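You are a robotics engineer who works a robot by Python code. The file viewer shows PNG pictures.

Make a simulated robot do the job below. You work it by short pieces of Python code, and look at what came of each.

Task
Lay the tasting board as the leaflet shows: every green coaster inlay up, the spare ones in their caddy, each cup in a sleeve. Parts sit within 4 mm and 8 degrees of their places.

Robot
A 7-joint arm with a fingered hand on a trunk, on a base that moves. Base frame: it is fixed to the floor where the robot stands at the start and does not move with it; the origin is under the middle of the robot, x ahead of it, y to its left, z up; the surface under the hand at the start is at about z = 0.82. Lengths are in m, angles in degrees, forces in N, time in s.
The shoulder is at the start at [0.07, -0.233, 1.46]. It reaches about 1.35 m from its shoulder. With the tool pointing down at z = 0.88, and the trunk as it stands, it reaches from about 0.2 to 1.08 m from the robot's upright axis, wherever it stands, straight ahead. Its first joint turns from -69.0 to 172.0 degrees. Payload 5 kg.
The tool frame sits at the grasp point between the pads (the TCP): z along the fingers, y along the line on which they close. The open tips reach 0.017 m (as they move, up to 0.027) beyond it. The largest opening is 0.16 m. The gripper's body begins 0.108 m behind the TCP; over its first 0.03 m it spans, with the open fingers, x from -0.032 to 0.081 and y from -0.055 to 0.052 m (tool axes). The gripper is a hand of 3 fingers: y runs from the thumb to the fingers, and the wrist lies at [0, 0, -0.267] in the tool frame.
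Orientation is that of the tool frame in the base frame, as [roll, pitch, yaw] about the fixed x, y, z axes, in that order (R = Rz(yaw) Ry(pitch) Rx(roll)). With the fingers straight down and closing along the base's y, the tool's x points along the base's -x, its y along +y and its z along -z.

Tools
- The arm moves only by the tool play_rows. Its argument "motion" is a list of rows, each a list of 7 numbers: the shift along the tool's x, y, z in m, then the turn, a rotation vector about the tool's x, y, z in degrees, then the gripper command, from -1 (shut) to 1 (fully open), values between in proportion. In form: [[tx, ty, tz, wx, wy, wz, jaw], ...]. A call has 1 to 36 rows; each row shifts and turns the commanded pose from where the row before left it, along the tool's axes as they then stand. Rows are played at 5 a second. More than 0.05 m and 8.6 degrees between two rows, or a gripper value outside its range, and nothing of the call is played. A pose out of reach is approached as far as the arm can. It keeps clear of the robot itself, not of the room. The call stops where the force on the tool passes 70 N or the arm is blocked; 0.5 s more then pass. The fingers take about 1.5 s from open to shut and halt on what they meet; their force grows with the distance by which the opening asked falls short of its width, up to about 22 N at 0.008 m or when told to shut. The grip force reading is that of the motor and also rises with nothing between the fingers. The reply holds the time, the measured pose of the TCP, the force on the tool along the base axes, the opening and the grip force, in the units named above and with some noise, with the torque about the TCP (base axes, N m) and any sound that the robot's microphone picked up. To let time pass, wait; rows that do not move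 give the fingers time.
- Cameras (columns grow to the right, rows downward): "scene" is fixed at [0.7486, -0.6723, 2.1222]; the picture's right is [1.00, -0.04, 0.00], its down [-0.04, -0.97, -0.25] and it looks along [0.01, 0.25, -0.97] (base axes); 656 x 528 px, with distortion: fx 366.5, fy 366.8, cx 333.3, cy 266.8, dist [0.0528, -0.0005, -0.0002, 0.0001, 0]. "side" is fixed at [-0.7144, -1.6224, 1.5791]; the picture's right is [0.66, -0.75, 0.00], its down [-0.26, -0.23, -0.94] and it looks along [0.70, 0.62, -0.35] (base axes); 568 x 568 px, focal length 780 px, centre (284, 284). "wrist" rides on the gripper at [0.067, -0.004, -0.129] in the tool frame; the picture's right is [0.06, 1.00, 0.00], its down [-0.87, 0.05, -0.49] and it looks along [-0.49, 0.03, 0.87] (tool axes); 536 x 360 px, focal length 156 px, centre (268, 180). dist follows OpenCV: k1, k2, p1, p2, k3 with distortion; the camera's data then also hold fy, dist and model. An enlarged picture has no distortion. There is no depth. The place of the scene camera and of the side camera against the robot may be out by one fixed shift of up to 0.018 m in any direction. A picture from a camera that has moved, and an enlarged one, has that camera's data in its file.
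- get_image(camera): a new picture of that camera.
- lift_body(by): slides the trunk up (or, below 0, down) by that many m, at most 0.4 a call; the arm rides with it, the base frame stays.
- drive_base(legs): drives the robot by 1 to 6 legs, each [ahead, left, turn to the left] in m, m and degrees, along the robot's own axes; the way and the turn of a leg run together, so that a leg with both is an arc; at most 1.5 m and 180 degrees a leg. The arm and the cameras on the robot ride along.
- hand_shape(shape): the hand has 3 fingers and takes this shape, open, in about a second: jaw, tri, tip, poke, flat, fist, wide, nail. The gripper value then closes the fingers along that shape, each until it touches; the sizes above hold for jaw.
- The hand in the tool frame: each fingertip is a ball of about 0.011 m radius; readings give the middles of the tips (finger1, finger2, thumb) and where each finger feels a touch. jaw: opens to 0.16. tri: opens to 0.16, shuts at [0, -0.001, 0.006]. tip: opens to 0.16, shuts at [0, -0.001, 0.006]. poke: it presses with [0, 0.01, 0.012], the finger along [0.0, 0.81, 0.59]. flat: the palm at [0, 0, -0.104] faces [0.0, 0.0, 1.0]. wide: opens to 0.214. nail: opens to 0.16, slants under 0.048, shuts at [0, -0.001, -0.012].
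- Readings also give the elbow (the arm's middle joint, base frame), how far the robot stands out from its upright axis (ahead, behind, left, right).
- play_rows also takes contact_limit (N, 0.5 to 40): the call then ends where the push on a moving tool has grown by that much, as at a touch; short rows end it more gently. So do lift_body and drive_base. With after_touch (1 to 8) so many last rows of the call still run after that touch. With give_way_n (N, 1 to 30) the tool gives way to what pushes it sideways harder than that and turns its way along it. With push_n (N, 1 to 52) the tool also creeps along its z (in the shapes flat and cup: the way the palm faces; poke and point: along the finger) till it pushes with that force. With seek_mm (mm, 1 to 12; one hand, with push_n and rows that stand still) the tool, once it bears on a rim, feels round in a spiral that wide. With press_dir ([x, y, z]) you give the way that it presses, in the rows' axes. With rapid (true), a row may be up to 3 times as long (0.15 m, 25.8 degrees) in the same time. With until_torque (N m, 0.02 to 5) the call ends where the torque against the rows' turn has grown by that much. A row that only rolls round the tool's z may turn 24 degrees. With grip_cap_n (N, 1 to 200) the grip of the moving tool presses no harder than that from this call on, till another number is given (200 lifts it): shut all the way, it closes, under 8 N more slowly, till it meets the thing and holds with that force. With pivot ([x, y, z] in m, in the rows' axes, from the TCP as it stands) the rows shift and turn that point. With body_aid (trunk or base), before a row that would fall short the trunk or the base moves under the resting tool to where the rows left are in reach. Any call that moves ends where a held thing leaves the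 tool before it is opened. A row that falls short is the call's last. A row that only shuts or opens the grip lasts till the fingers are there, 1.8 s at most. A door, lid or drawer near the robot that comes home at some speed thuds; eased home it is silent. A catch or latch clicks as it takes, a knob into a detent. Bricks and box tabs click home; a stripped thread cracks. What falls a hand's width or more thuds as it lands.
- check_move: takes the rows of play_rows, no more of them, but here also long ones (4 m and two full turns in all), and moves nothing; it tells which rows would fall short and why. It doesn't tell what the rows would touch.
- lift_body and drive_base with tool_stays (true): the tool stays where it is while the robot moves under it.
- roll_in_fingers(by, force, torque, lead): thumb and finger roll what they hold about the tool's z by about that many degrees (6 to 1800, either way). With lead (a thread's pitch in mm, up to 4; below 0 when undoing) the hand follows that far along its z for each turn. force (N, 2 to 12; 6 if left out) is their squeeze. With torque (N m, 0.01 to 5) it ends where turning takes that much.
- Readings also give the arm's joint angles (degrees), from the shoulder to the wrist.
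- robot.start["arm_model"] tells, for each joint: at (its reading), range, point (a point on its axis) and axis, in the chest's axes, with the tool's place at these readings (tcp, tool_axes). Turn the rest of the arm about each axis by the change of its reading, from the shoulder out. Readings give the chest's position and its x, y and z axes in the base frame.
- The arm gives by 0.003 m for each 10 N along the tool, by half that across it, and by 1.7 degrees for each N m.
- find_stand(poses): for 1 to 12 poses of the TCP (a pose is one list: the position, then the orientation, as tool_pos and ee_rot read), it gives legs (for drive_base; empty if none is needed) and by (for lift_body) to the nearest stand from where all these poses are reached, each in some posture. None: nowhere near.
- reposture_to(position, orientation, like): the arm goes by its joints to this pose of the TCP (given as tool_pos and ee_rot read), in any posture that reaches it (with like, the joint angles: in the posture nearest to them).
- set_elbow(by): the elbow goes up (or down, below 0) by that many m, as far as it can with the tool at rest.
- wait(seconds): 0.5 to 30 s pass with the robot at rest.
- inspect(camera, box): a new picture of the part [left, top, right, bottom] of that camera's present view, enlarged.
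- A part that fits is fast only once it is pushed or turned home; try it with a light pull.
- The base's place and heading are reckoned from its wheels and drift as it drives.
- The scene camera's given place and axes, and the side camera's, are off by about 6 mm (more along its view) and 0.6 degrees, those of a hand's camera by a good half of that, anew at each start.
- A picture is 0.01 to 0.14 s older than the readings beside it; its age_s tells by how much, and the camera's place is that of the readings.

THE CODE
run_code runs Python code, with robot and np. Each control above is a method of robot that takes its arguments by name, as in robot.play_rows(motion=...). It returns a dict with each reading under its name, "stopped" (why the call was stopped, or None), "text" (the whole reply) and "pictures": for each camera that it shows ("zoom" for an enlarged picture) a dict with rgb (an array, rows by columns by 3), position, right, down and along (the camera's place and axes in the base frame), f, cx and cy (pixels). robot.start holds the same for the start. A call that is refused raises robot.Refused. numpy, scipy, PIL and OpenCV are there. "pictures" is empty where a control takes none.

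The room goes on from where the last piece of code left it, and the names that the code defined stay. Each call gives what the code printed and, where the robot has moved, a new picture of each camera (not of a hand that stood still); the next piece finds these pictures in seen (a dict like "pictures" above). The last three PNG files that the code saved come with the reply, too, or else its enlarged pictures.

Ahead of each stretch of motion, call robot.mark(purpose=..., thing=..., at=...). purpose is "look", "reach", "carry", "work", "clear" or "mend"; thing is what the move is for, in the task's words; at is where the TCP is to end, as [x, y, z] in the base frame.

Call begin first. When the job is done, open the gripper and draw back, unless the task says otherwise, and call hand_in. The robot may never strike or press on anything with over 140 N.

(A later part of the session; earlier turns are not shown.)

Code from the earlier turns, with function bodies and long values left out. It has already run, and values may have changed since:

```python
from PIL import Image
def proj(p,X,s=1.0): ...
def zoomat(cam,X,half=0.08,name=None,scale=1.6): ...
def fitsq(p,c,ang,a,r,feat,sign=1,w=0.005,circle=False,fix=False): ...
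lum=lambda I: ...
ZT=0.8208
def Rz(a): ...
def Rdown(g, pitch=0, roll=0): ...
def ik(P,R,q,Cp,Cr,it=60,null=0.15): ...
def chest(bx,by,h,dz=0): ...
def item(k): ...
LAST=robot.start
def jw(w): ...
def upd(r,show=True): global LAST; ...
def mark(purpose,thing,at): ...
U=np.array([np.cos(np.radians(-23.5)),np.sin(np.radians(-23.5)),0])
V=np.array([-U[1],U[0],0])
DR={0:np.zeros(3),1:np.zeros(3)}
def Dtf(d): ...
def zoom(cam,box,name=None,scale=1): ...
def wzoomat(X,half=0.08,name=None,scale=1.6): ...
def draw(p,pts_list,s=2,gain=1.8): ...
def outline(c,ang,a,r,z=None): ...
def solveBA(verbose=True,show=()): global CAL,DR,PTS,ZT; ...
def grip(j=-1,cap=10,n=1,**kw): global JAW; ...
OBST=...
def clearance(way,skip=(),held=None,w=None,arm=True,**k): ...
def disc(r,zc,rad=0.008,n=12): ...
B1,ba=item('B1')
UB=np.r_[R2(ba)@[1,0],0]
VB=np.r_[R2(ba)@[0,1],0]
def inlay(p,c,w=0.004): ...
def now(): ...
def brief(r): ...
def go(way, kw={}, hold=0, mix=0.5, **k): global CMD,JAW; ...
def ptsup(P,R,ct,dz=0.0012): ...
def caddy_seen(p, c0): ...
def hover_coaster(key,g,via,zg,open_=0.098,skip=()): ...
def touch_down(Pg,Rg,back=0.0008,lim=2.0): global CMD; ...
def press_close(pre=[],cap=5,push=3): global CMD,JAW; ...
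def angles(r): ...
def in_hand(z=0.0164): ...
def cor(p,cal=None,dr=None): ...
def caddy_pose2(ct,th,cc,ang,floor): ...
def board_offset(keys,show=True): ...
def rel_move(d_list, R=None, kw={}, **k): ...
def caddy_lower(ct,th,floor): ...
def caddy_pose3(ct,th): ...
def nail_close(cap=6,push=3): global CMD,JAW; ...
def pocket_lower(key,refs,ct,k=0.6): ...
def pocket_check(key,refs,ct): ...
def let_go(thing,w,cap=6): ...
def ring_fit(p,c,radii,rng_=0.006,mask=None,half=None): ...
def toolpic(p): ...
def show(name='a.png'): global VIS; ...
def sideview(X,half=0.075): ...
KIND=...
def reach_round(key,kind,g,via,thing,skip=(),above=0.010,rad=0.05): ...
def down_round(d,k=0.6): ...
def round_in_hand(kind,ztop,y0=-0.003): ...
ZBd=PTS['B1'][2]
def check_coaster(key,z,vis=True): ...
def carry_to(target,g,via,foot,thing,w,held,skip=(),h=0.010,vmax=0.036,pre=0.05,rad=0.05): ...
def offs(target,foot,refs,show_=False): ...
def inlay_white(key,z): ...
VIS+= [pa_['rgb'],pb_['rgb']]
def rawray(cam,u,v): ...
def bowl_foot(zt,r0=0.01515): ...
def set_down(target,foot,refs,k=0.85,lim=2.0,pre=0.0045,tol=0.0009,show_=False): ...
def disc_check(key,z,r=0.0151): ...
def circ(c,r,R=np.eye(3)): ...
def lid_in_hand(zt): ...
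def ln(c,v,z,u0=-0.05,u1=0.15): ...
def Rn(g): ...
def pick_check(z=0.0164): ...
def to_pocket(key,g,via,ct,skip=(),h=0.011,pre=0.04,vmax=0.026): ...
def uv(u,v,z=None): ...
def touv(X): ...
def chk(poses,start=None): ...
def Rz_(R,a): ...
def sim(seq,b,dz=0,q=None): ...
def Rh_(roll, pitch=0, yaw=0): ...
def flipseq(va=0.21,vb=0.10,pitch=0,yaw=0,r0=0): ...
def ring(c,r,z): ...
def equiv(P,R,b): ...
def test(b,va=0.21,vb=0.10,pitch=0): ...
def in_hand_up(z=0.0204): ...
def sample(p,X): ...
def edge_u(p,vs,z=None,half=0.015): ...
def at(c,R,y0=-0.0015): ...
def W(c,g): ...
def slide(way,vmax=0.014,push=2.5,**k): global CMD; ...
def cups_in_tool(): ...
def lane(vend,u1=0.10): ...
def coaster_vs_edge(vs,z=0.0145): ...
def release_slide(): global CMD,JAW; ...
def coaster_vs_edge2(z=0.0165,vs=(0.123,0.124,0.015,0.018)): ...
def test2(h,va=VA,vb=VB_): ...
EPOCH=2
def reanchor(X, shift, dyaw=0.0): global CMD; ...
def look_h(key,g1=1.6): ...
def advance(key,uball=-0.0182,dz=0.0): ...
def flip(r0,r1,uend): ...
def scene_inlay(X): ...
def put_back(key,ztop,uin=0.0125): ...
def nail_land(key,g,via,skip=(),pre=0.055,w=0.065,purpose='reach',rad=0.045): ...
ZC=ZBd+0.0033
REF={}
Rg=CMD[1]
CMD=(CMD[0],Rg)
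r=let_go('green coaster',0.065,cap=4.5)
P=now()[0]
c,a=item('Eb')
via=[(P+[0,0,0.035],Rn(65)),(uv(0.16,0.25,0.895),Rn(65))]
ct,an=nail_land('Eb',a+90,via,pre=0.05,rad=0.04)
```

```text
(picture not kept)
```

```python
def ref_scene(k):
    c0=np.r_[item(k)[0][:2],ZC]; p=zoomat('scene',c0,0.06); c,a,e=inlay(p,c0,0.005); REF[k]=c; print(k,'u %.1f v %.1f d %.1f e %.2f'%((c-c0)@UB*1000,(c-c0)@VB*1000,a*2000,e))
ref_scene('F2')
def inlay_rob(p,c0,rad=0.0271,w=0.007):
    c=np.array(c0,float); th_=np.linspace(0,2*np.pi,90,endpoint=False); D=np.c_[np.cos(th_),np.sin(th_),0*th_]
    for it,ww in enumerate((w,0.004,0.0025)):
        rs=np.arange(rad-ww-0.001,rad+ww+0.001,0.0002); X=c+rs[None,:,None]*D[:,None,:]; S=sample(p,X)+1
        q=proj(cor(p),X.reshape(-1,3)).reshape(90,-1,2); H,W_=p['rgb'].shape[:2]; ok=((q[...,0]>1)&(q[...,0]<W_-2)&(q[...,1]>1)&(q[...,1]<H-2)).all(1)
        f=(S[...,0]-S[...,1])/S.sum(-1); pts=[]
        for i in np.where(ok)[0]:
            fi=f[i]; ins=np.where(fi>0.06)[0]
            if not len(ins): continue
            k=ins[-1]
            if k+6>=len(rs) or fi[k+4:k+7].mean()>-0.08: continue
            g_=S[i,:,0]; lo=g_[k+4:k+7].mean(); hi=g_[max(k-5,0):k+1].max(); lv=(lo+hi)/2; j=k+4
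            while j>0 and g_[j]<lv: j-=1
            if g_[j]<lv: continue
            pts.append((c+(rs[j]+0.0002*(g_[j]-lv)/(g_[j]-g_[j+1]+1e-9))*D[i])[:2])
        pts=np.array(pts); assert len(pts)>20,len(pts)
        from scipy.optimize import least_squares
        s=least_squares(lambda x:(np.linalg.norm(pts-x,axis=1)-rad)*1000,c[:2],loss='soft_l1',f_scale=0.2); c[:2]=s.x
    return c,len(pts),np.median(np.abs(s.fun))
def board_offset(keys,show=True):
    p=robot.get_image(camera='wrist')['pictures']['wrist']; p['epoch']=EPOCH; q=cor(p)
    pts=np.vstack([outline(np.r_[item(k)[0][:2],ZC],ba,0.04,0.005) for k in keys]); w_=proj(q,pts); lo=np.maximum(w_.min(0),0); hi=np.minimum(w_.max(0)+1,[536,360])
    p=zoom('wrist',[lo[0],lo[1],hi[0],hi[1]]); out=[]
    for k in keys:
        c,n,e=inlay_rob(p,REF[k]); out.append(c-REF[k])
        if show: print('   ',k,'u %.1f v %.1f n %d e %.2f'%(out[-1]@UB*1000,out[-1]@VB*1000,n,e))
    return np.mean(out,0),p
r=nail_close(cap=4.5,push=3.5); ct=pick_check()
P=now()[0]; Rg=CMD[1]
via=[(P+[0,0,0.012]+0.004*U+0.002*V,Rg),(uv(0.07,0.10,0.868),Rg),(uv(0.155,0.20,0.895),Rn(65))]
r,Pp=to_pocket('F3',ba+90,via,ct,pre=0.032)
ct=pick_check(); print(board_offset(['F4','F2'])[0])
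show()
```

```text
F2 u -0.8 v 0.6 d 53.8 e 0.01
time_s 355.7 | tool_pos [0.1553, -0.7691, 0.8431] | contact_force [0.0, 1.6, 4.4] | torque [-0.01, 0.02, -0.01] | grip_width 0.0571 | finger_force 4.3 | joint angles [84.1, 65.4, -114.6, 98.2, -60.4, -6.2, 10.4] | mean force [-0.12, 0.39, 2.93] | touch [[0.0109, 0.0392, 0.018], [-0.011, 0.0395, 0.0171], [0.0029, -0.0432, 0.0169]]
   tips [[0.0144, 0.0395, 0.0058], [-0.0151, 0.04, 0.0061], [0.0003, -0.0397, 0.0047]] angles [89.0, 87.0, 74.0]
   in hand [-0.  -2.7 16.4] 1.0 54.7
   clearance: {'sl1': (38, 16), 'pinkP': (25, 21)} of 22 ik err 0.0 q end [  81.   35. -106.   99.  -70.  -10.   42.]
time_s 360.0 | tool_pos [0.4662, -0.5563, 0.8668] | contact_force [-0.4, 0.3, 0.3] | torque [0.02, 0.0, -0.01] | grip_width 0.0571 | finger_force 4.8 | joint angles [82.7, 35.5, -108.4, 101.3, -68.5, -9.9, 43.6] | touch [[0.0086, 0.0391, 0.0183], [-0.0092, 0.0392, 0.0181], [0.0057, -0.0444, 0.0177]]
   rows 20 now [ 0.4749 -0.557   0.8677] err mm [-0.1  1.5 -1.2] deg [ 0.04  0.18 -0.09] now-cmd [-0.1  1.5 -1.2]
   tips [[0.015, 0.04, 0.0058], [-0.0151, 0.04, 0.0061], [0.0003, -0.0397, 0.0047]] angles [86.0, 86.0, 70.0]
   in hand [ 0.1 -2.8 16.4] 0.5 54.7
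Traceback (most recent call last):
  File "code127", line 35, in <module>
    ct=pick_check(); print(board_offset(['F4','F2'])[0])
                           ~~~~~~~~~~~~^^^^^^^^^^^^^
  File "code127", line 28, in board_offset
    c,n,e=inlay_rob(p,REF[k]); out.append(c-REF[k])
          ~~~~~~~~~^^^^^^^^^^
  File "code127", line 19, in inlay_rob
    pts=np.array(pts); assert len(pts)>20,len(pts)
                              ^^^^^^^^^^^
AssertionError: 7
at 360 s; pictures: scene, wrist, side, 1352_zoom.png, 1359_zoom.png, 1361_zoom.png
```

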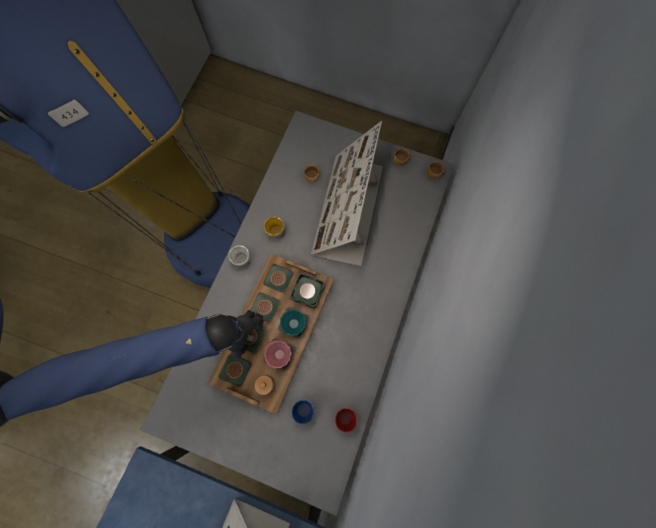

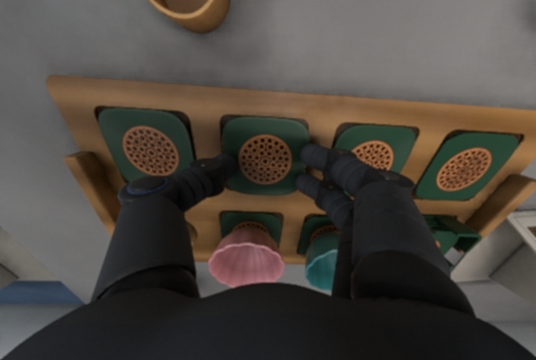

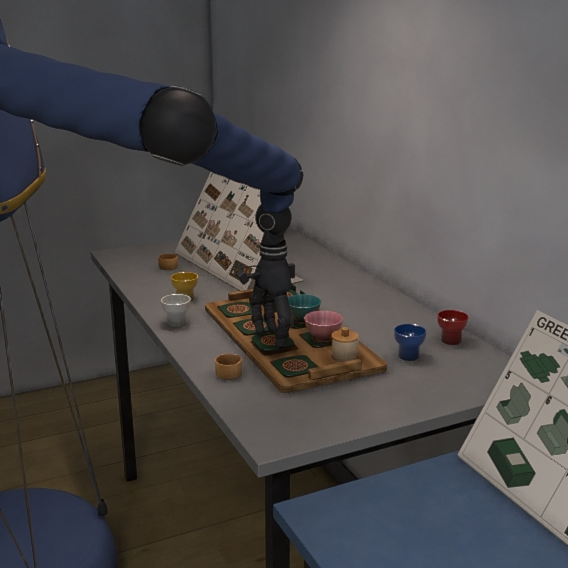

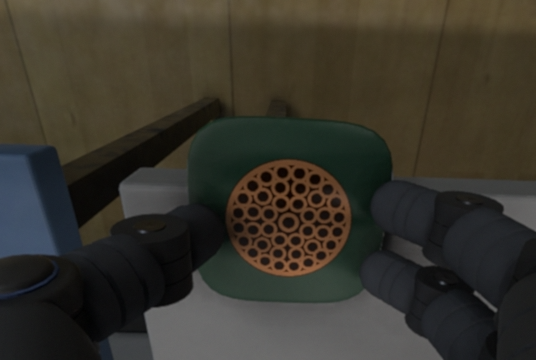

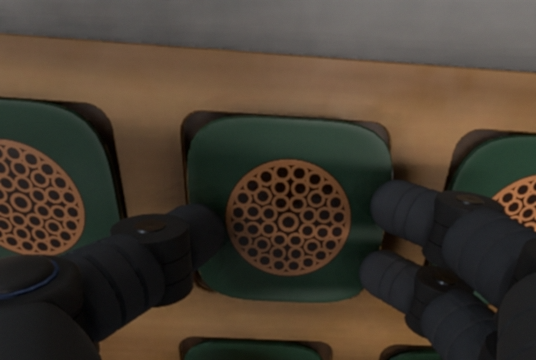

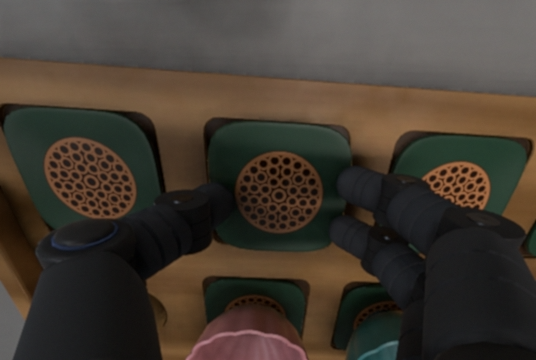

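```python
from scipy.optimize import least_squares
def inlay_rob(p,c0,rad=0.0271,w=0.007):
    c=np.array(c0,float); th_=np.linspace(0,2*np.pi,90,endpoint=False); D=np.c_[np.cos(th_),np.sin(th_),0*th_]
    for it,ww in enumerate((w,0.004,0.003)):
        rs=np.arange(rad-ww-0.001,rad+ww+0.003,0.0002); X=c+rs[None,:,None]*D[:,None,:]; S=sample(p,X)+1
        q=proj(cor(p),X.reshape(-1,3)).reshape(90,-1,2); H,W_=p['rgb'].shape[:2]; ok=((q[...,0]>1)&(q[...,0]<W_-2)&(q[...,1]>1)&(q[...,1]<H-2)).all(1)
        f=(S[...,0]-S[...,1])/S.sum(-1); gb=(S[...,1]-S[...,2])/S.sum(-1); pts=[]
        for i in np.where(ok)[0]:
            ins=np.where(f[i]>0.06)[0]
            if not len(ins): continue
            k=ins[-1]
            if k+12>=len(rs) or f[i,k+8:k+13].mean()>-0.04 or gb[i,k+8:k+13].mean()<0.005: continue
            g_=S[i,:,0]; lo=g_[k+8:k+13].mean(); hi=g_[max(k-7,0):k+1].max(); lv=(lo+hi)/2; j=k+8
            while j>0 and g_[j]<lv: j-=1
            if g_[j]<lv: continue
            pts.append((c+(rs[j]+0.0002*(g_[j]-lv)/(g_[j]-g_[j+1]+1e-9))*D[i])[:2])
        pts=np.array(pts); assert len(pts)>15,len(pts)
        s=least_squares(lambda x:(np.linalg.norm(pts-x,axis=1)-rad)*1000,c[:2],loss='soft_l1',f_scale=0.2); c[:2]=s.x
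    return c,len(pts),np.median(np.abs(s.fun))
for _ in range(2): print(board_offset(['F4','F2'])[0]); 
print(board_offset(['F4','F2','F1'])[0])
show()
```

```text
F4 u 1.9 v -2.3 n 74 e 0.09
    F2 u 1.8 v -1.1 n 40 e 0.05
[ 0.001  -0.0024  0.    ]
    F4 u 1.9 v -2.3 n 74 e 0.08
    F2 u 1.8 v -1.1 n 40 e 0.05
[ 0.001  -0.0024  0.    ]
    F4 u 1.8 v -2.3 n 72 e 0.14
    F2 u 1.5 v -1.3 n 40 e 0.09
    F1 u 1.8 v -0.6 n 90 e 0.38
[ 0.001 -0.002  0.   ]
at 360 s; pictures: a.png
```

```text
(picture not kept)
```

```python
d=pocket_lower('F3',['F4','F2'],ct,k=0.7)
show()
```

```text
F4 u 2.0 v -2.3 n 74 e 0.08
    F2 u 1.8 v -1.1 n 40 e 0.05
   correction u 2.8 v -2.9 z -9.8
time_s 361.8 | tool_pos [0.4676, -0.5614, 0.858] | contact_force [0.6, -0.5, 0.3] | torque [-0.02, 0.02, 0.02] | grip_width 0.0569 | finger_force 4.7 | joint angles [81.8, 35.2, -108.8, 99.8, -67.4, -10.3, 42.4] | touch [[0.0094, 0.0396, 0.0174], [-0.0093, 0.0391, 0.0187], [0.0033, -0.0428, 0.0174]]
   >> stopped in row 5: the force on the tool changed by as much as was asked; the commanded pose now lies on the row's line, as far along as the tool got {}
   rows 5 now [ 0.4767 -0.561   0.8568] err mm [0.9 0.2 0.7] deg [0.01 0.   0.04] now-cmd [0.9 0.2 0. ]
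   coaster-pocket u 1.0 v -1.0 z -1.1 yaw 0.0
at 362 s; pictures: scene, wrist, side, b.png, a.png
```

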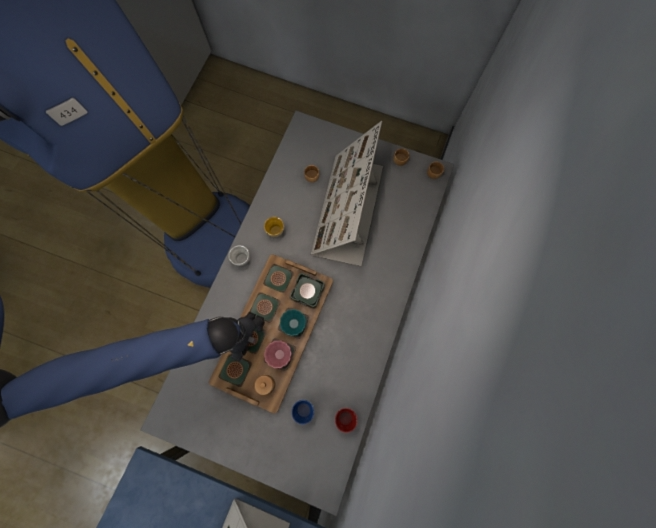

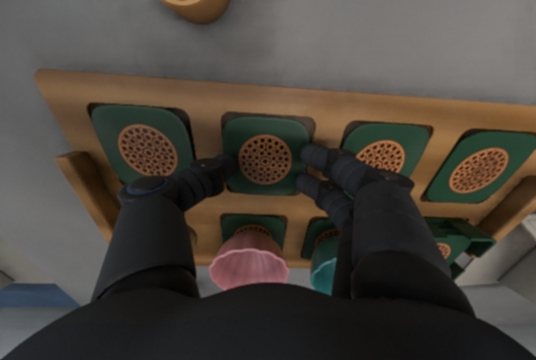

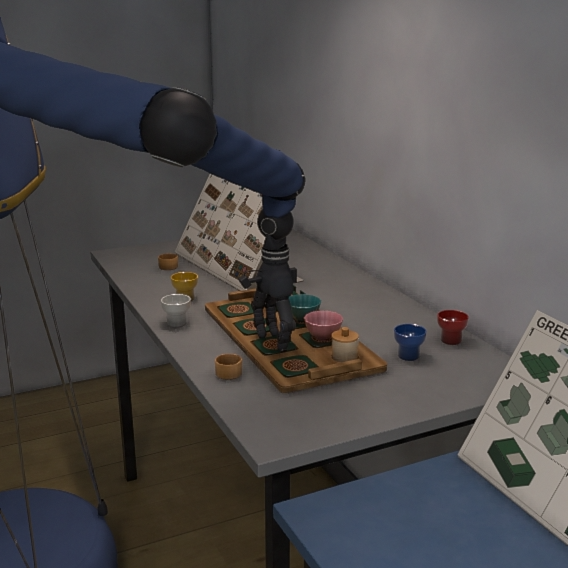

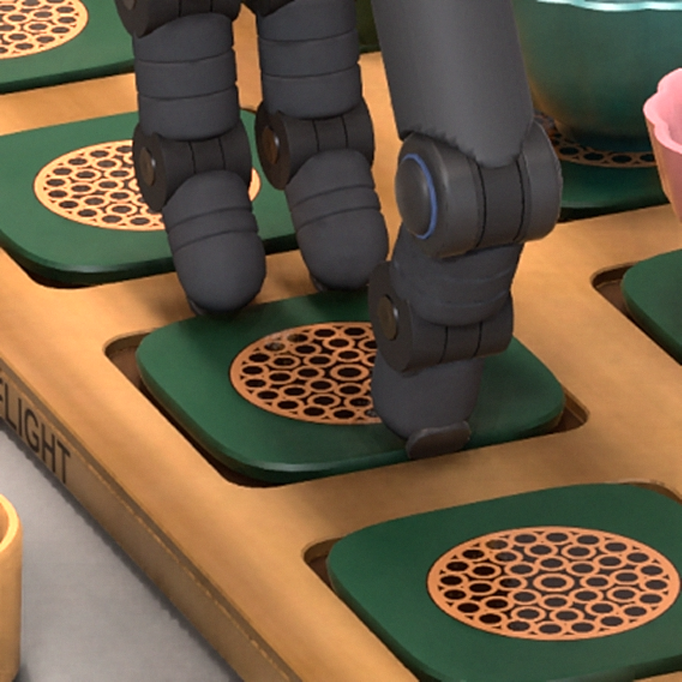

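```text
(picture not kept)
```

```python
r=let_go('green coaster',0.065,cap=4.5); assert r['grip_width']>0.061
P=now()[0]
d=reach_round('sl1','sleeve',65,[(P+[0,0,0.04],Rdown(65))],'sleeve',rad=0.035)
ref_scene('F3')
show()
```

```text
time_s 363.5 | tool_pos [0.4669, -0.5613, 0.8561] | contact_force [0.2, -0.9, 1.3] | torque [-0.05, 0.01, 0.03] | grip_width 0.0649 | finger_force 0.1 | joint angles [81.8, 35.3, -108.8, 100.0, -67.4, -10.3, 42.5] | mean force [0.26, 0.16, 0.52] | touch [None, None, [0.0003, -0.0437, 0.0162]]
   clearance: {} of 11 ik err 0.0 q end [  83.   48. -110.  114.  -68.  -14.   41.]
   clearance: {} of 3 ik err 0 q end [  82.   35. -109.  100.  -67.  -10.   42.]
time_s 365.6 | tool_pos [0.3247, -0.5598, 0.8807] | contact_force [0.8, 0.2, -0.1] | torque [-0.03, -0.03, -0.02] | grip_width 0.0734 | finger_force 0.0 | joint angles [82.9, 49.2, -110.2, 114.9, -68.5, -14.8, 42.5]
   rows 8 now [ 0.3326 -0.5606  0.8826] err mm [ 1.6 -1.5  0.1] deg [0.24 0.15 0.03] now-cmd [ 0.9 -1.5  0.4]
   correction [  0.2   0.3 -35.1]
F3 u 0.5 v 0.2 d 53.9 e 0.00
at 366 s; pictures: scene, wrist, side, a.png
```

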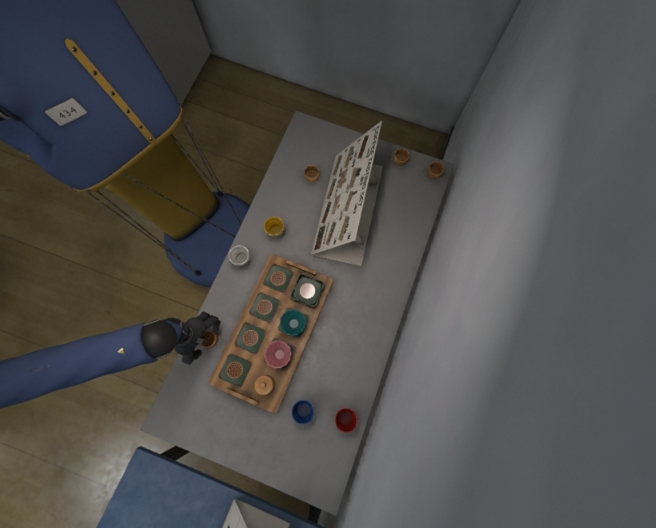

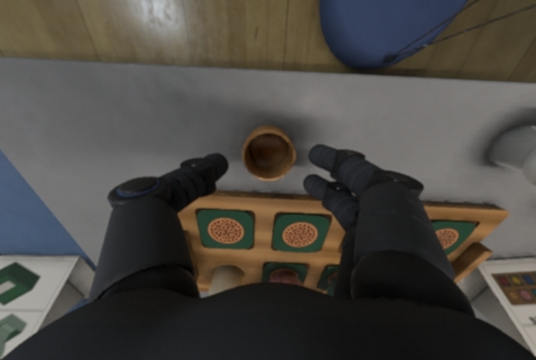

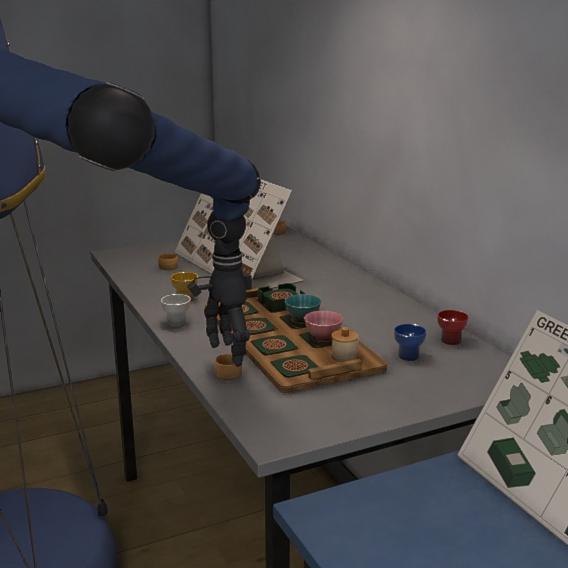

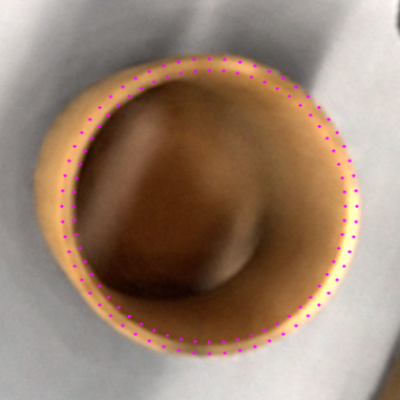

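```python
def take(key,kind,d,cap=6):
    r=down_round(d,0.7); r=grip(-1,cap); assert r['finger_force']>cap-2 and all(t is not None for t in r['touch']),r['touch']
    h=KIND[kind]['h']; zt=now()[0][2]-(ZT+h); top=round_in_hand(kind,zt); OBST.pop(key,None); return top,top+[0,0,h]
def tgt(k): return np.r_[(0.55*item(k)[0][:2]+0.45*REF[k][:2]),ZC]
top,foot=take('sl1','sleeve',d)
P=now()[0]; T=tgt('F4')
Pp=carry_to(T,65,[(P+[0,0,0.045],Rdown(65))],foot,'sleeve',0.055,disc(0.03,foot[2]-0.005,0.005),h=0.009,pre=0.02,rad=0.025,vmax=0.03)
top=round_in_hand('sleeve',top[2]); foot=top+[0,0,0.0345]
e=offs(T,foot,['F3','F2'],True)
show()
```

```text
time_s 366.6 | tool_pos [0.3256, -0.5561, 0.847] | contact_force [-0.3, -0.1, -0.8] | torque [0.01, 0.02, -0.03] | grip_width 0.0734 | finger_force 0.2 | joint angles [80.1, 48.2, -111.1, 112.5, -65.9, -16.7, 40.7]
   rows 4 now [ 0.3335 -0.5582  0.8469] err mm [ 1.5  0.6 -0.2] deg [ 0.25  0.22 -0.  ] now-cmd [ 1.5  0.6 -0.2]
time_s 368.1 | tool_pos [0.3256, -0.5565, 0.8467] | contact_force [0.9, 0.2, -0.2] | torque [0.02, 0.02, -0.01] | grip_width 0.0514 | finger_force 5.8 | joint angles [80.1, 48.2, -111.1, 112.4, -65.8, -16.8, 40.6] | mean force [0.18, 0.07, 0.01] | touch [[0.0126, 0.0278, 0.0058], [-0.0124, 0.0277, 0.0065], [0.0014, -0.0283, 0.0044]]
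   in hand [-0.8  1.6 -7.9]
   clearance: {} of 11 ik err 0.0 q end [  83.   41. -108.   94.  -68.   -7.   30.]
time_s 370.5 | tool_pos [0.412, -0.6639, 0.8782] | contact_force [0.2, 0.0, -0.4] | torque [0.01, -0.03, -0.01] | grip_width 0.0513 | finger_force 5.4 | joint angles [83.9, 43.0, -107.9, 96.8, -68.4, -7.3, 31.8] | touch [[0.0134, 0.0278, 0.0057], [-0.0124, 0.0267, 0.006], [0.0022, -0.0277, 0.0041]]
   rows 10 now [ 0.4209 -0.6656  0.8804] err mm [-2.6 -0.4  3.3] deg [-0.07 -0.14 -0.02] now-cmd [-1.8 -0.3  2.7]
   in hand [-0.8  1.6 -7.9]
    F3 u 1.7 v -1.4 n 40 e 0.07
    F2 u 1.6 v -0.8 n 90 e 0.22
   foot-target u -3.8 v -0.3 z 12.3
at 371 s; pictures: scene, wrist, side, a.png
```

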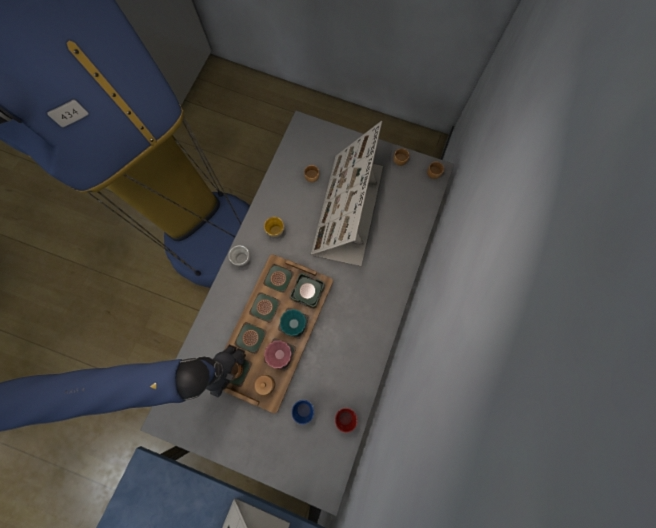

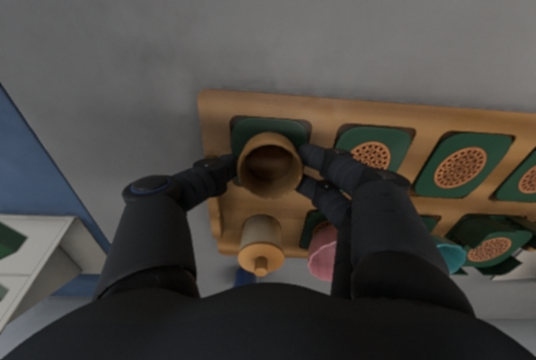

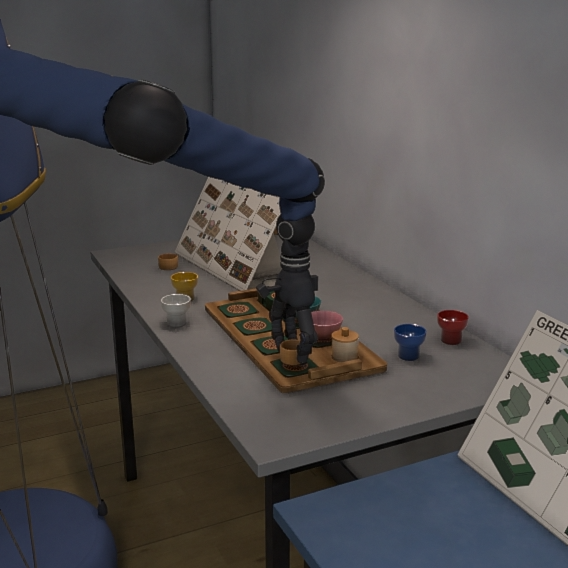

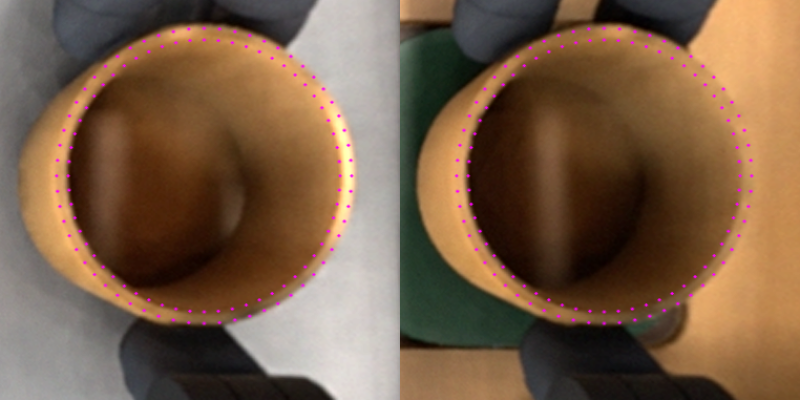

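```python
e=set_down(T,foot,['F3'],k=0.85,lim=2.0,pre=0.005)
ps=zoomat('side',T+[0,0,0.02],0.07); Image.fromarray(draw(ps,[],1.2,2.0)).save('b.png')
if np.linalg.norm(e[:2])<0.002 and LAST['stopped']: r=let_go('sleeve',0.070); angles(r)
show()
```

```text
foot-target u -4.0 v -0.2 z 12.3
time_s 371.7 | tool_pos [0.417, -0.6658, 0.8695] | contact_force [0.7, 0.1, -0.4] | torque [-0.01, 0.01, 0.01] | grip_width 0.0513 | finger_force 5.8 | joint angles [83.3, 42.5, -108.0, 95.7, -67.8, -7.5, 31.4] | touch [[0.013, 0.0275, 0.0067], [-0.0129, 0.0264, 0.0066], [0.0016, -0.0269, 0.0042]]
   rows 3 now [ 0.4246 -0.6669  0.8708] err mm [-1.3 -0.4  0.5] deg [ 0.06 -0.11 -0.09] now-cmd [-1.3 -0.4  0.5]
   foot-target u 0.7 v 0.7 z 2.8
time_s 373.2 | tool_pos [0.4162, -0.6658, 0.8665] | contact_force [0.2, -0.6, 0.0] | torque [0.0, 0.04, 0.03] | grip_width 0.0514 | finger_force 6.1 | joint angles [82.9, 42.3, -108.0, 95.4, -67.6, -7.7, 31.2] | touch [[0.0126, 0.0277, 0.006], [-0.0119, 0.0274, 0.006], [0.0019, -0.027, 0.0048]]
   >> stopped in row 4: the force on the tool changed by as much as was asked; the commanded pose now lies on the row's line, as far along as the tool got {}
   rows 4 now [ 0.4259 -0.6651  0.8672] err mm [0.8 1.7 4.6] deg [ 0.06 -0.09 -0.12] now-cmd [0.8 1.7 0. ]
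   foot-target u 0.9 v 1.0 z -0.9
time_s 374.3 | tool_pos [0.4162, -0.6657, 0.8665] | contact_force [0.5, 0.2, -0.3] | torque [0.02, -0.01, -0.01] | grip_width 0.0685 | finger_force 0.2 | joint angles [82.9, 42.3, -108.0, 95.5, -67.6, -7.7, 31.2] | mean force [0.09, 0.02, 0.34] | touch [None, None, [-0.0003, -0.0572, 0.0076]]
   tips [[0.0142, 0.045, 0.0059], [-0.0148, 0.0446, 0.0064], [0.0, -0.0454, 0.0051]] angles [None, None, 12.0]
at 374 s; pictures: scene, wrist, side, b.png, a.png
```

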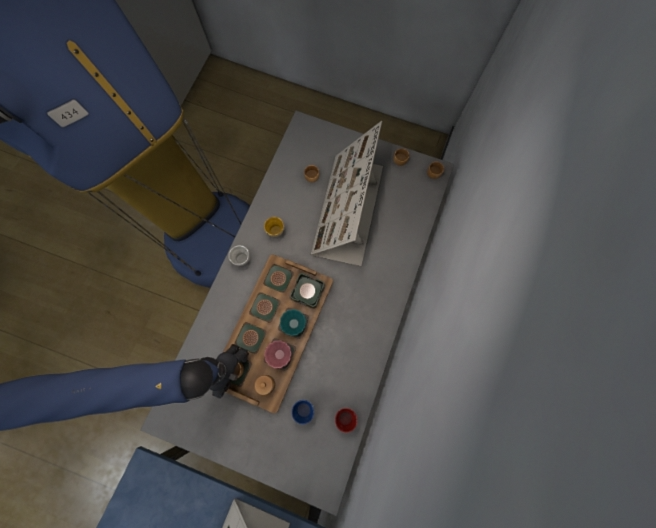

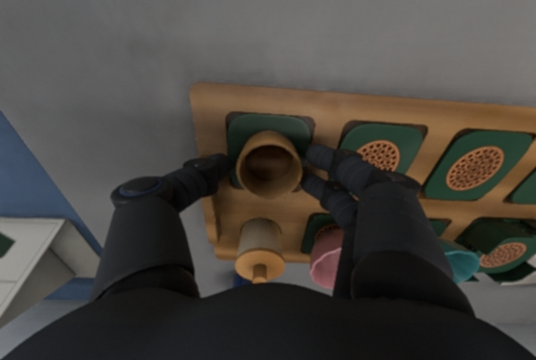

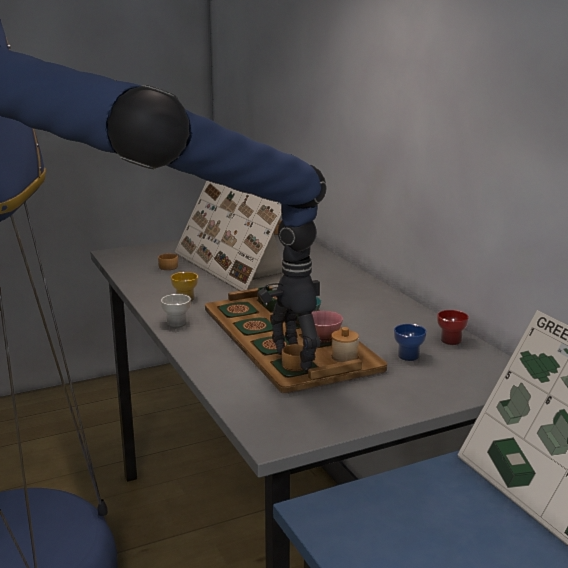

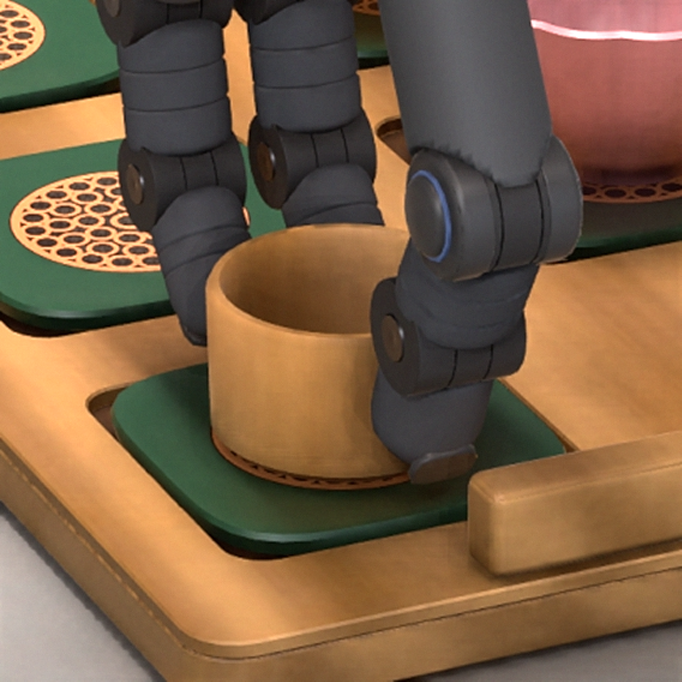

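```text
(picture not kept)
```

```python
OBST['s4P']=(np.r_[T[:2],ZC+0.0345],0.0285)
bn=np.array(LAST['robot x, y, heading']); print(bn); b0=bn[:2].copy()
def equiv(P,R,b):
    Rr=Rz(bn[2]-b[2]); return np.r_[bn[:2],0]+Rr@(P-np.array([b[0],b[1],0])),Rr@R
def pose_of(k,z,g=65): return (np.r_[item(k)[0][:2],z],Rdown(g))
T_=[('sl2',0.847,65),('sl3',0.847,65),('sl4',0.847,66),('sl4',0.91,66),('white',0.88,65),('white',0.93,65),('yellow',0.88,65),('yellow',0.96,65),('red',0.88,66),('blue',0.88,65),('F1',0.95,65),('F4',0.90,65)]
for dv,du_,h in [(0,0,13),(0.08,0,13),(0.13,0,13),(0.15,0,5),(0.2,0,5)]:
    b=np.r_[bn[:2]+dv*V[:2]+du_*U[:2],h]; cp,cr=chest(*b); out=[]
    for k,z,g in T_:
        q,e,pts=ik(*pose_of(k,z,g),np.array([70,60,-95,90,-70,-5,50.]),cp,cr,it=50,null=0.05); out.append('%s:%d/%d%s'%(k,q[3],q[4],'!' if e>0.002 else ''))
    print(dv,h,' '.join(out))
show()
```

```text
[  0.1025   0.0751 -46.5   ]
0 13 sl2:114/-74 sl3:55/-74 sl4:22/-55 sl4:22/-69 white:144/-59! white:144/-66! yellow:137/-74 yellow:143/-80 red:55/-64 blue:80/-51 F1:135/-68 F4:115/-33
0.08 13 sl2:121/-74 sl3:67/-73 sl4:32/-73 sl4:40/-76 white:142/-42 white:144/-48! yellow:138/-68 yellow:144/-77! red:43/-64 blue:72/-48 F1:133/-59 F4:107/-30
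0.13 13 sl2:124/-74 sl3:73/-73 sl4:43/-73 sl4:49/-76 white:140/-33 white:144/-40! yellow:138/-62 yellow:144/-72! red:31/-64 blue:65/-46 F1:131/-53 F4:102/-29
0.15 5 sl2:122/-74 sl3:68/-73 sl4:33/-73 sl4:41/-76 white:139/-45 white:143/-51 yellow:136/-68 yellow:142/-77 red:22/-63 blue:59/-60 F1:128/-63 F4:101/-38
0.2 5 sl2:124/-74 sl3:74/-73 sl4:43/-73 sl4:49/-76 white:136/-38 white:140/-45 yellow:135/-63 yellow:142/-72 red:17/-45 blue:50/-60 F1:126/-58 F4:95/-37
at 374 s; pictures: a.png
```

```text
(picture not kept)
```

```python
turn=64.5; c=item('sl2')[0]; A,t=Dtf(DR[EPOCH]); B=A@np.r_[bn[:2],0]+t
S=B+Rz(-turn)@(np.r_[c[:2],0]-B); S[2]=0.945; gS=85-turn
P=now()[0]; way=[(P+[0,0,0.03]+0.0015*VB,Rdown(65)),(P+[-0.02,0.05,0.075],Rdown(55)),(S,Rdown(gS),jw(0.074))]
print(chk([w[:2] for w in way])[:200]); cl=clearance(way,rad=0.03,skip=('s4P',))
arc=[(B*[1,1,0]+Rz(a)@(S-B*[1,1,0]),Rdown(gS+a)) for a in np.linspace(8,turn,8)]
cl2=clearance(arc,start=(S,Rdown(gS)),w=0.074,arm=False,rad=0.01); assert min(cl,cl2)>0.02
mark('reach','sleeve',np.r_[c[:2],0.8475])
r=go(way,rad=0.03); assert not r['stopped']
def ring_scene(k,z,radii):
    c0=np.r_[item(k)[0][:2],z]; p=zoomat('scene',c0,0.055); c,vis=ring_fit(p,c0,radii); VIS.append(vis)
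    cc=REF.get(k,c0); print('   %s: from pocket u %.1f v %.1f | from coaster u %.1f v %.1f'%(k,(c-c0)@UB*1000,(c-c0)@VB*1000,(c-cc)@UB*1000,(c-cc)@VB*1000)); return c
SLV={}
r=upd(robot.drive_base(legs=[[0,0,turn]])); print(r['robot x, y, heading'])
EPOCH=3; DR[3]=DR[1].copy(); CMD=now(); print(CMD[0])
SLV['F4']=ring_scene('F4',ZC+0.0345,KIND['sleeve']['radii'])
show()
```

```text
every row is in reach
fingertips at the last pose, as now bent (base frame): [[0.379, -0.445, 0.937], [0.389, -0.473, 0.937], [0.299, -0.49, 0.938]]
   clearance: {} of 14 ik err 0.0 q end [  84.   44. -104.  124.  -77.  -14.  101.]
   clearance: {} of 35 ik err 0 q end [  83.   42. -108.   96.  -68.   -8.   31.]
time_s 376.7 | tool_pos [0.3429, -0.4732, 0.9435] | contact_force [0.0, -0.3, -0.2] | torque [0.01, 0.01, 0.01] | grip_width 0.073 | finger_force 0.0 | joint angles [88.6, 44.0, -111.2, 125.3, -72.3, -13.8, 102.7]
   rows 10 now [ 0.3503 -0.4749  0.9434] err mm [-0.3 -0.9 -1.6] deg [-0.11 -0.1  -0.03] now-cmd [ 0.2  0.1 -1.6]
time_s 379.9 | tool_pos [0.7037, 0.0966, 0.9429] | contact_force [0.2, 0.4, -0.8] | torque [-0.01, -0.02, 0.0] | grip_width 0.0731 | finger_force 0.0 | joint angles [88.7, 44.0, -111.2, 125.3, -72.3, -13.7, 102.6]
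[0.1041, 0.074, 21.9]
[0.7048 0.0944 0.9433]
   F4: from pocket u 0.1 v 0.7 | from coaster u 1.5 v 1.1
at 380 s; pictures: scene, wrist, side, a.png
```

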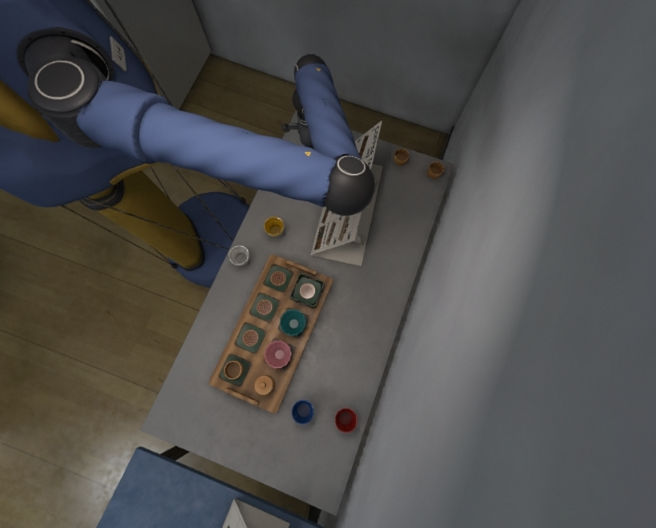

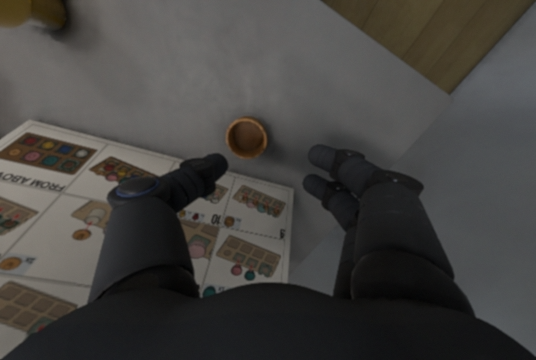

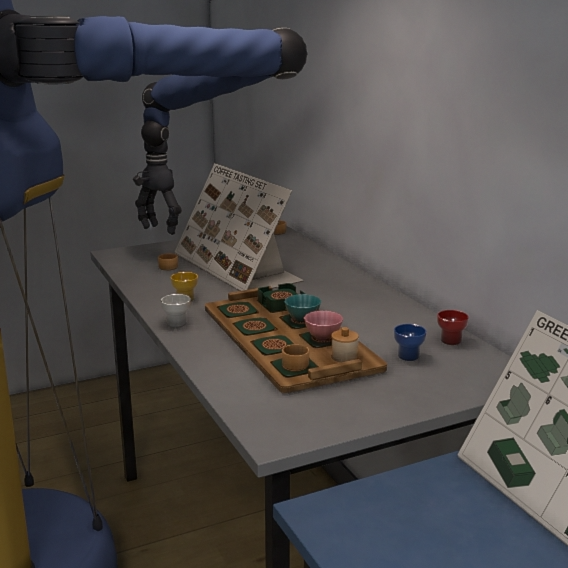

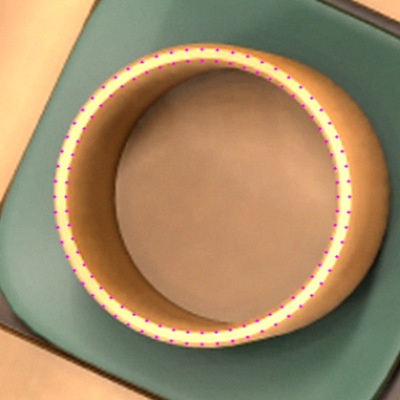

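```python
p=robot.get_image(camera='wrist')['pictures']['wrist']; p['epoch']=EPOCH
def backproj(p,uvp,z):
    q=cor(p); d=q['along']+(uvp[0]-q['cx'])/q['f']*q['right']+(uvp[1]-q['cy'])/q['f']*q['down']; return q['position']+d*(z-q['position'][2])/d[2]
c=item('sl2')[0]; c1=backproj(p,(247.5,137.5),ZT+0.0345); print(c,c1)
pz=wzoomat(c1,0.05); c2,vis=ring_fit(pz,c1,KIND['sleeve']['radii']); VIS.append(vis); print(c2,((c2-c)*1000).round(1))
pz=wzoomat(uv(0,1.17),0.12); vs=np.linspace(1.08,1.26,7); eu=edge_u(pz,vs,half=0.03); print((eu*1000).round(1))
psn=zoomat('scene',uv(0,0.9),0.2); vs2=np.array([0.70,0.75,0.8,0.85]); print((edge_u(psn,vs2)*1000).round(1))
L=[(np.array([uv(0.0005,v) for v in np.linspace(0.9,1.3,60)]),(255,0,0)),(np.array([PTS['leafBL'],PTS['leafBR']]),(0,255,0)),(ring(c,0.028,ZT+0.0345),(255,255,0)),(ring(item('yellow')[0],0.022,ZT),(255,0,255))]
Image.fromarray(draw(p,L,2.5,2.2)).save('b.png')
show()
```

```text
[0.7023 0.0584 0.8544] [0.7002 0.066  0.8544]
[0.7042 0.0638 0.8544] [2.  5.4 0. ]
[ 1.2  0.9  0.6  0.3  0.  -0.2 -0.5]
[-0.2  0.   0.1  1.3]
at 380 s; pictures: b.png, a.png
```

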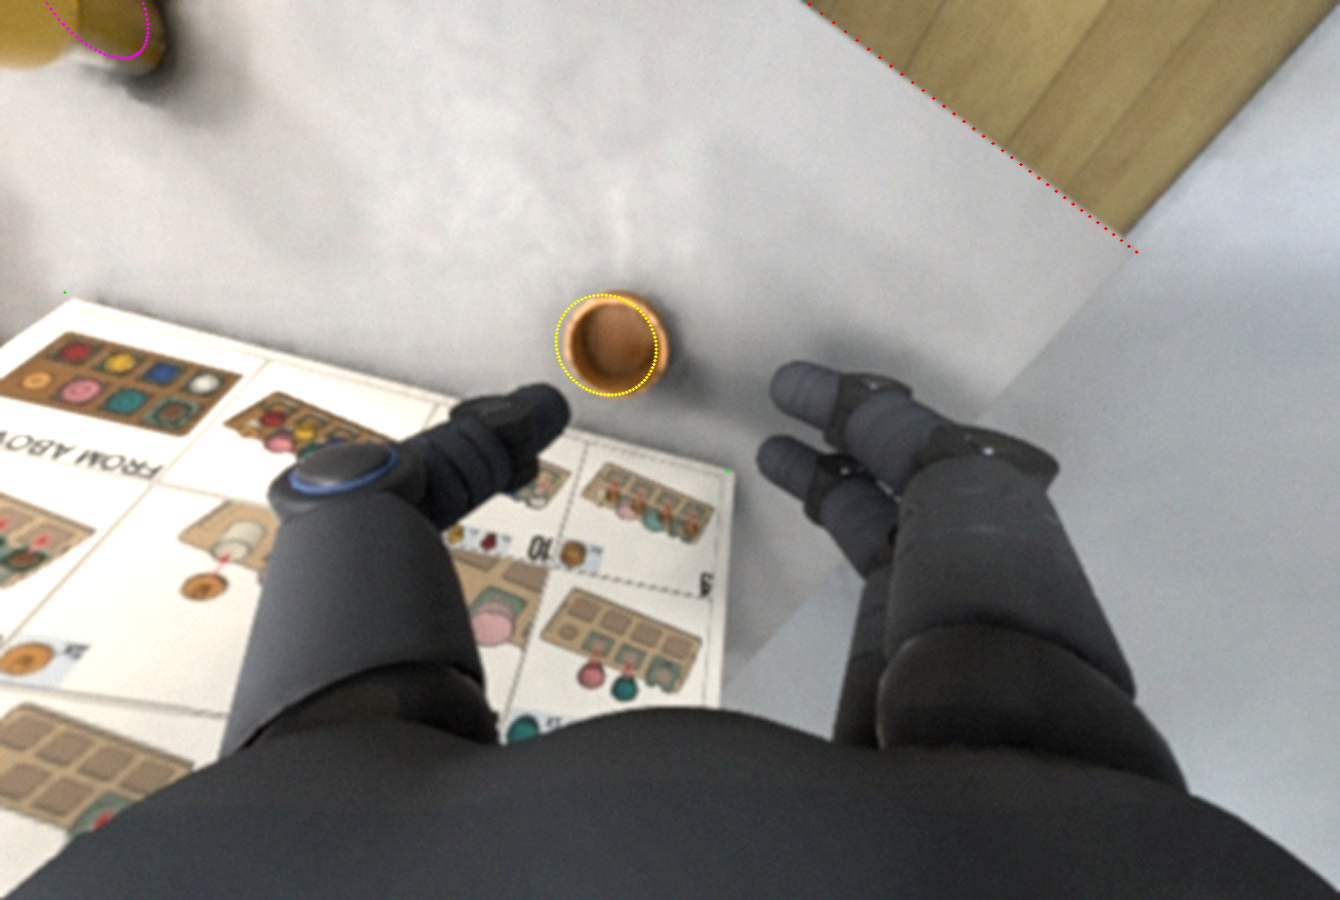

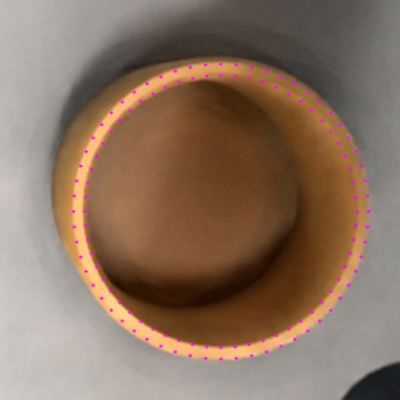

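```python
reanchor(c2,c-c2,-0.5); print(DR[3])
d=reach_round('sl2','sleeve',78,[],'sleeve',rad=0.03); assert np.abs(d[:2]).max()<0.007
top,foot=take('sl2','sleeve',d)
P=now()[0]; T=tgt('F3')
via=[(P+[0,0,0.04],Rdown(78)),(uv(0.185,0.93,0.935),Rdown(72)),(uv(0.20,0.66,0.935),Rdown(66))]
Pp=carry_to(T,65,via,foot,'sleeve',0.055,disc(0.03,foot[2]-0.005,0.005),h=0.009,pre=0.03,rad=0.04)
top=round_in_hand('sleeve',top[2]); foot=top+[0,0,0.0345]
e=offs(T,foot,['F2'],True)
show()
```

```text
[-0.0053 -0.0059 -0.01  ]
   clearance: {} of 5 ik err 0.0 q end [  83.   47. -113.  122.  -68.  -19.  106.]
   clearance: {'leaf': (46, 2)} of 3 ik err 0 q end [  89.   44. -111.  125.  -72.  -14.  103.]
time_s 381.3 | tool_pos [0.7009, 0.0638, 0.8831] | contact_force [-0.3, 0.8, -0.2] | torque [-0.04, -0.01, 0.01] | grip_width 0.0731 | finger_force 0.1 | joint angles [83.8, 46.6, -113.6, 123.1, -68.3, -19.0, 107.1]
   rows 5 now [0.7024 0.0566 0.8819] err mm [ 0.3 -0.9 -0.5] deg [-0.06 -0.08 -0.17] now-cmd [ 0.3 -0.9 -0.5]
   correction [  0.3   1.5 -34.5]
time_s 382.6 | tool_pos [0.702, 0.0636, 0.8488] | contact_force [-1.0, -0.7, 0.5] | torque [0.03, -0.02, -0.01] | grip_width 0.0731 | finger_force 0.2 | joint angles [80.7, 45.9, -114.0, 120.4, -66.2, -21.1, 104.8]
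   rows 4 now [0.7016 0.0588 0.848 ] err mm [-0.7  0.3 -0. ] deg [ 0.04 -0.13 -0.15] now-cmd [-0.7  0.3 -0. ]
time_s 384.7 | tool_pos [0.7022, 0.0636, 0.8489] | contact_force [0.0, -0.7, 0.3] | torque [-0.02, 0.03, 0.0] | grip_width 0.0507 | finger_force 6.0 | joint angles [80.7, 45.9, -114.0, 120.4, -66.2, -21.1, 104.8] | mean force [0.09, -0.1, 0.02] | touch [[0.013, 0.0282, 0.0064], [-0.0097, 0.0281, 0.0064], [0.0002, -0.0272, 0.0037]]
   in hand [ 0.   1.8 -6.4]
   clearance: {'leaf': (39, 0), 'yellow': (22, 15), 'pinkP': (42, 37), 's4P': (22, 37)} of 38 ik err 0.0 q end [  72.  123. -119.  121.  -46.  -12.   37.]
time_s 390.5 | tool_pos [0.4824, -0.5583, 0.877] | contact_force [-0.5, -0.1, 0.2] | torque [0.01, -0.01, 0.01] | grip_width 0.0506 | finger_force 5.8 | joint angles [84.3, 126.6, -121.6, 121.5, -56.3, -15.4, 35.3] | touch [[0.0134, 0.0278, 0.0061], [-0.01, 0.0279, 0.0053], [-0.0011, -0.0271, 0.0038]]
   rows 24 now [ 0.4755 -0.5636  0.8783] err mm [ 2.1 -1.2 -0.3] deg [-0.23 -0.16  0.1 ] now-cmd [ 0.9 -0.8 -1. ]
   in hand [ 0.   1.4 -6.4]
    F2 u -0.3 v 2.3 n 49 e 0.07
   foot-target u 2.8 v -3.0 z 8.7
at 391 s; pictures: scene, wrist, side, a.png
```

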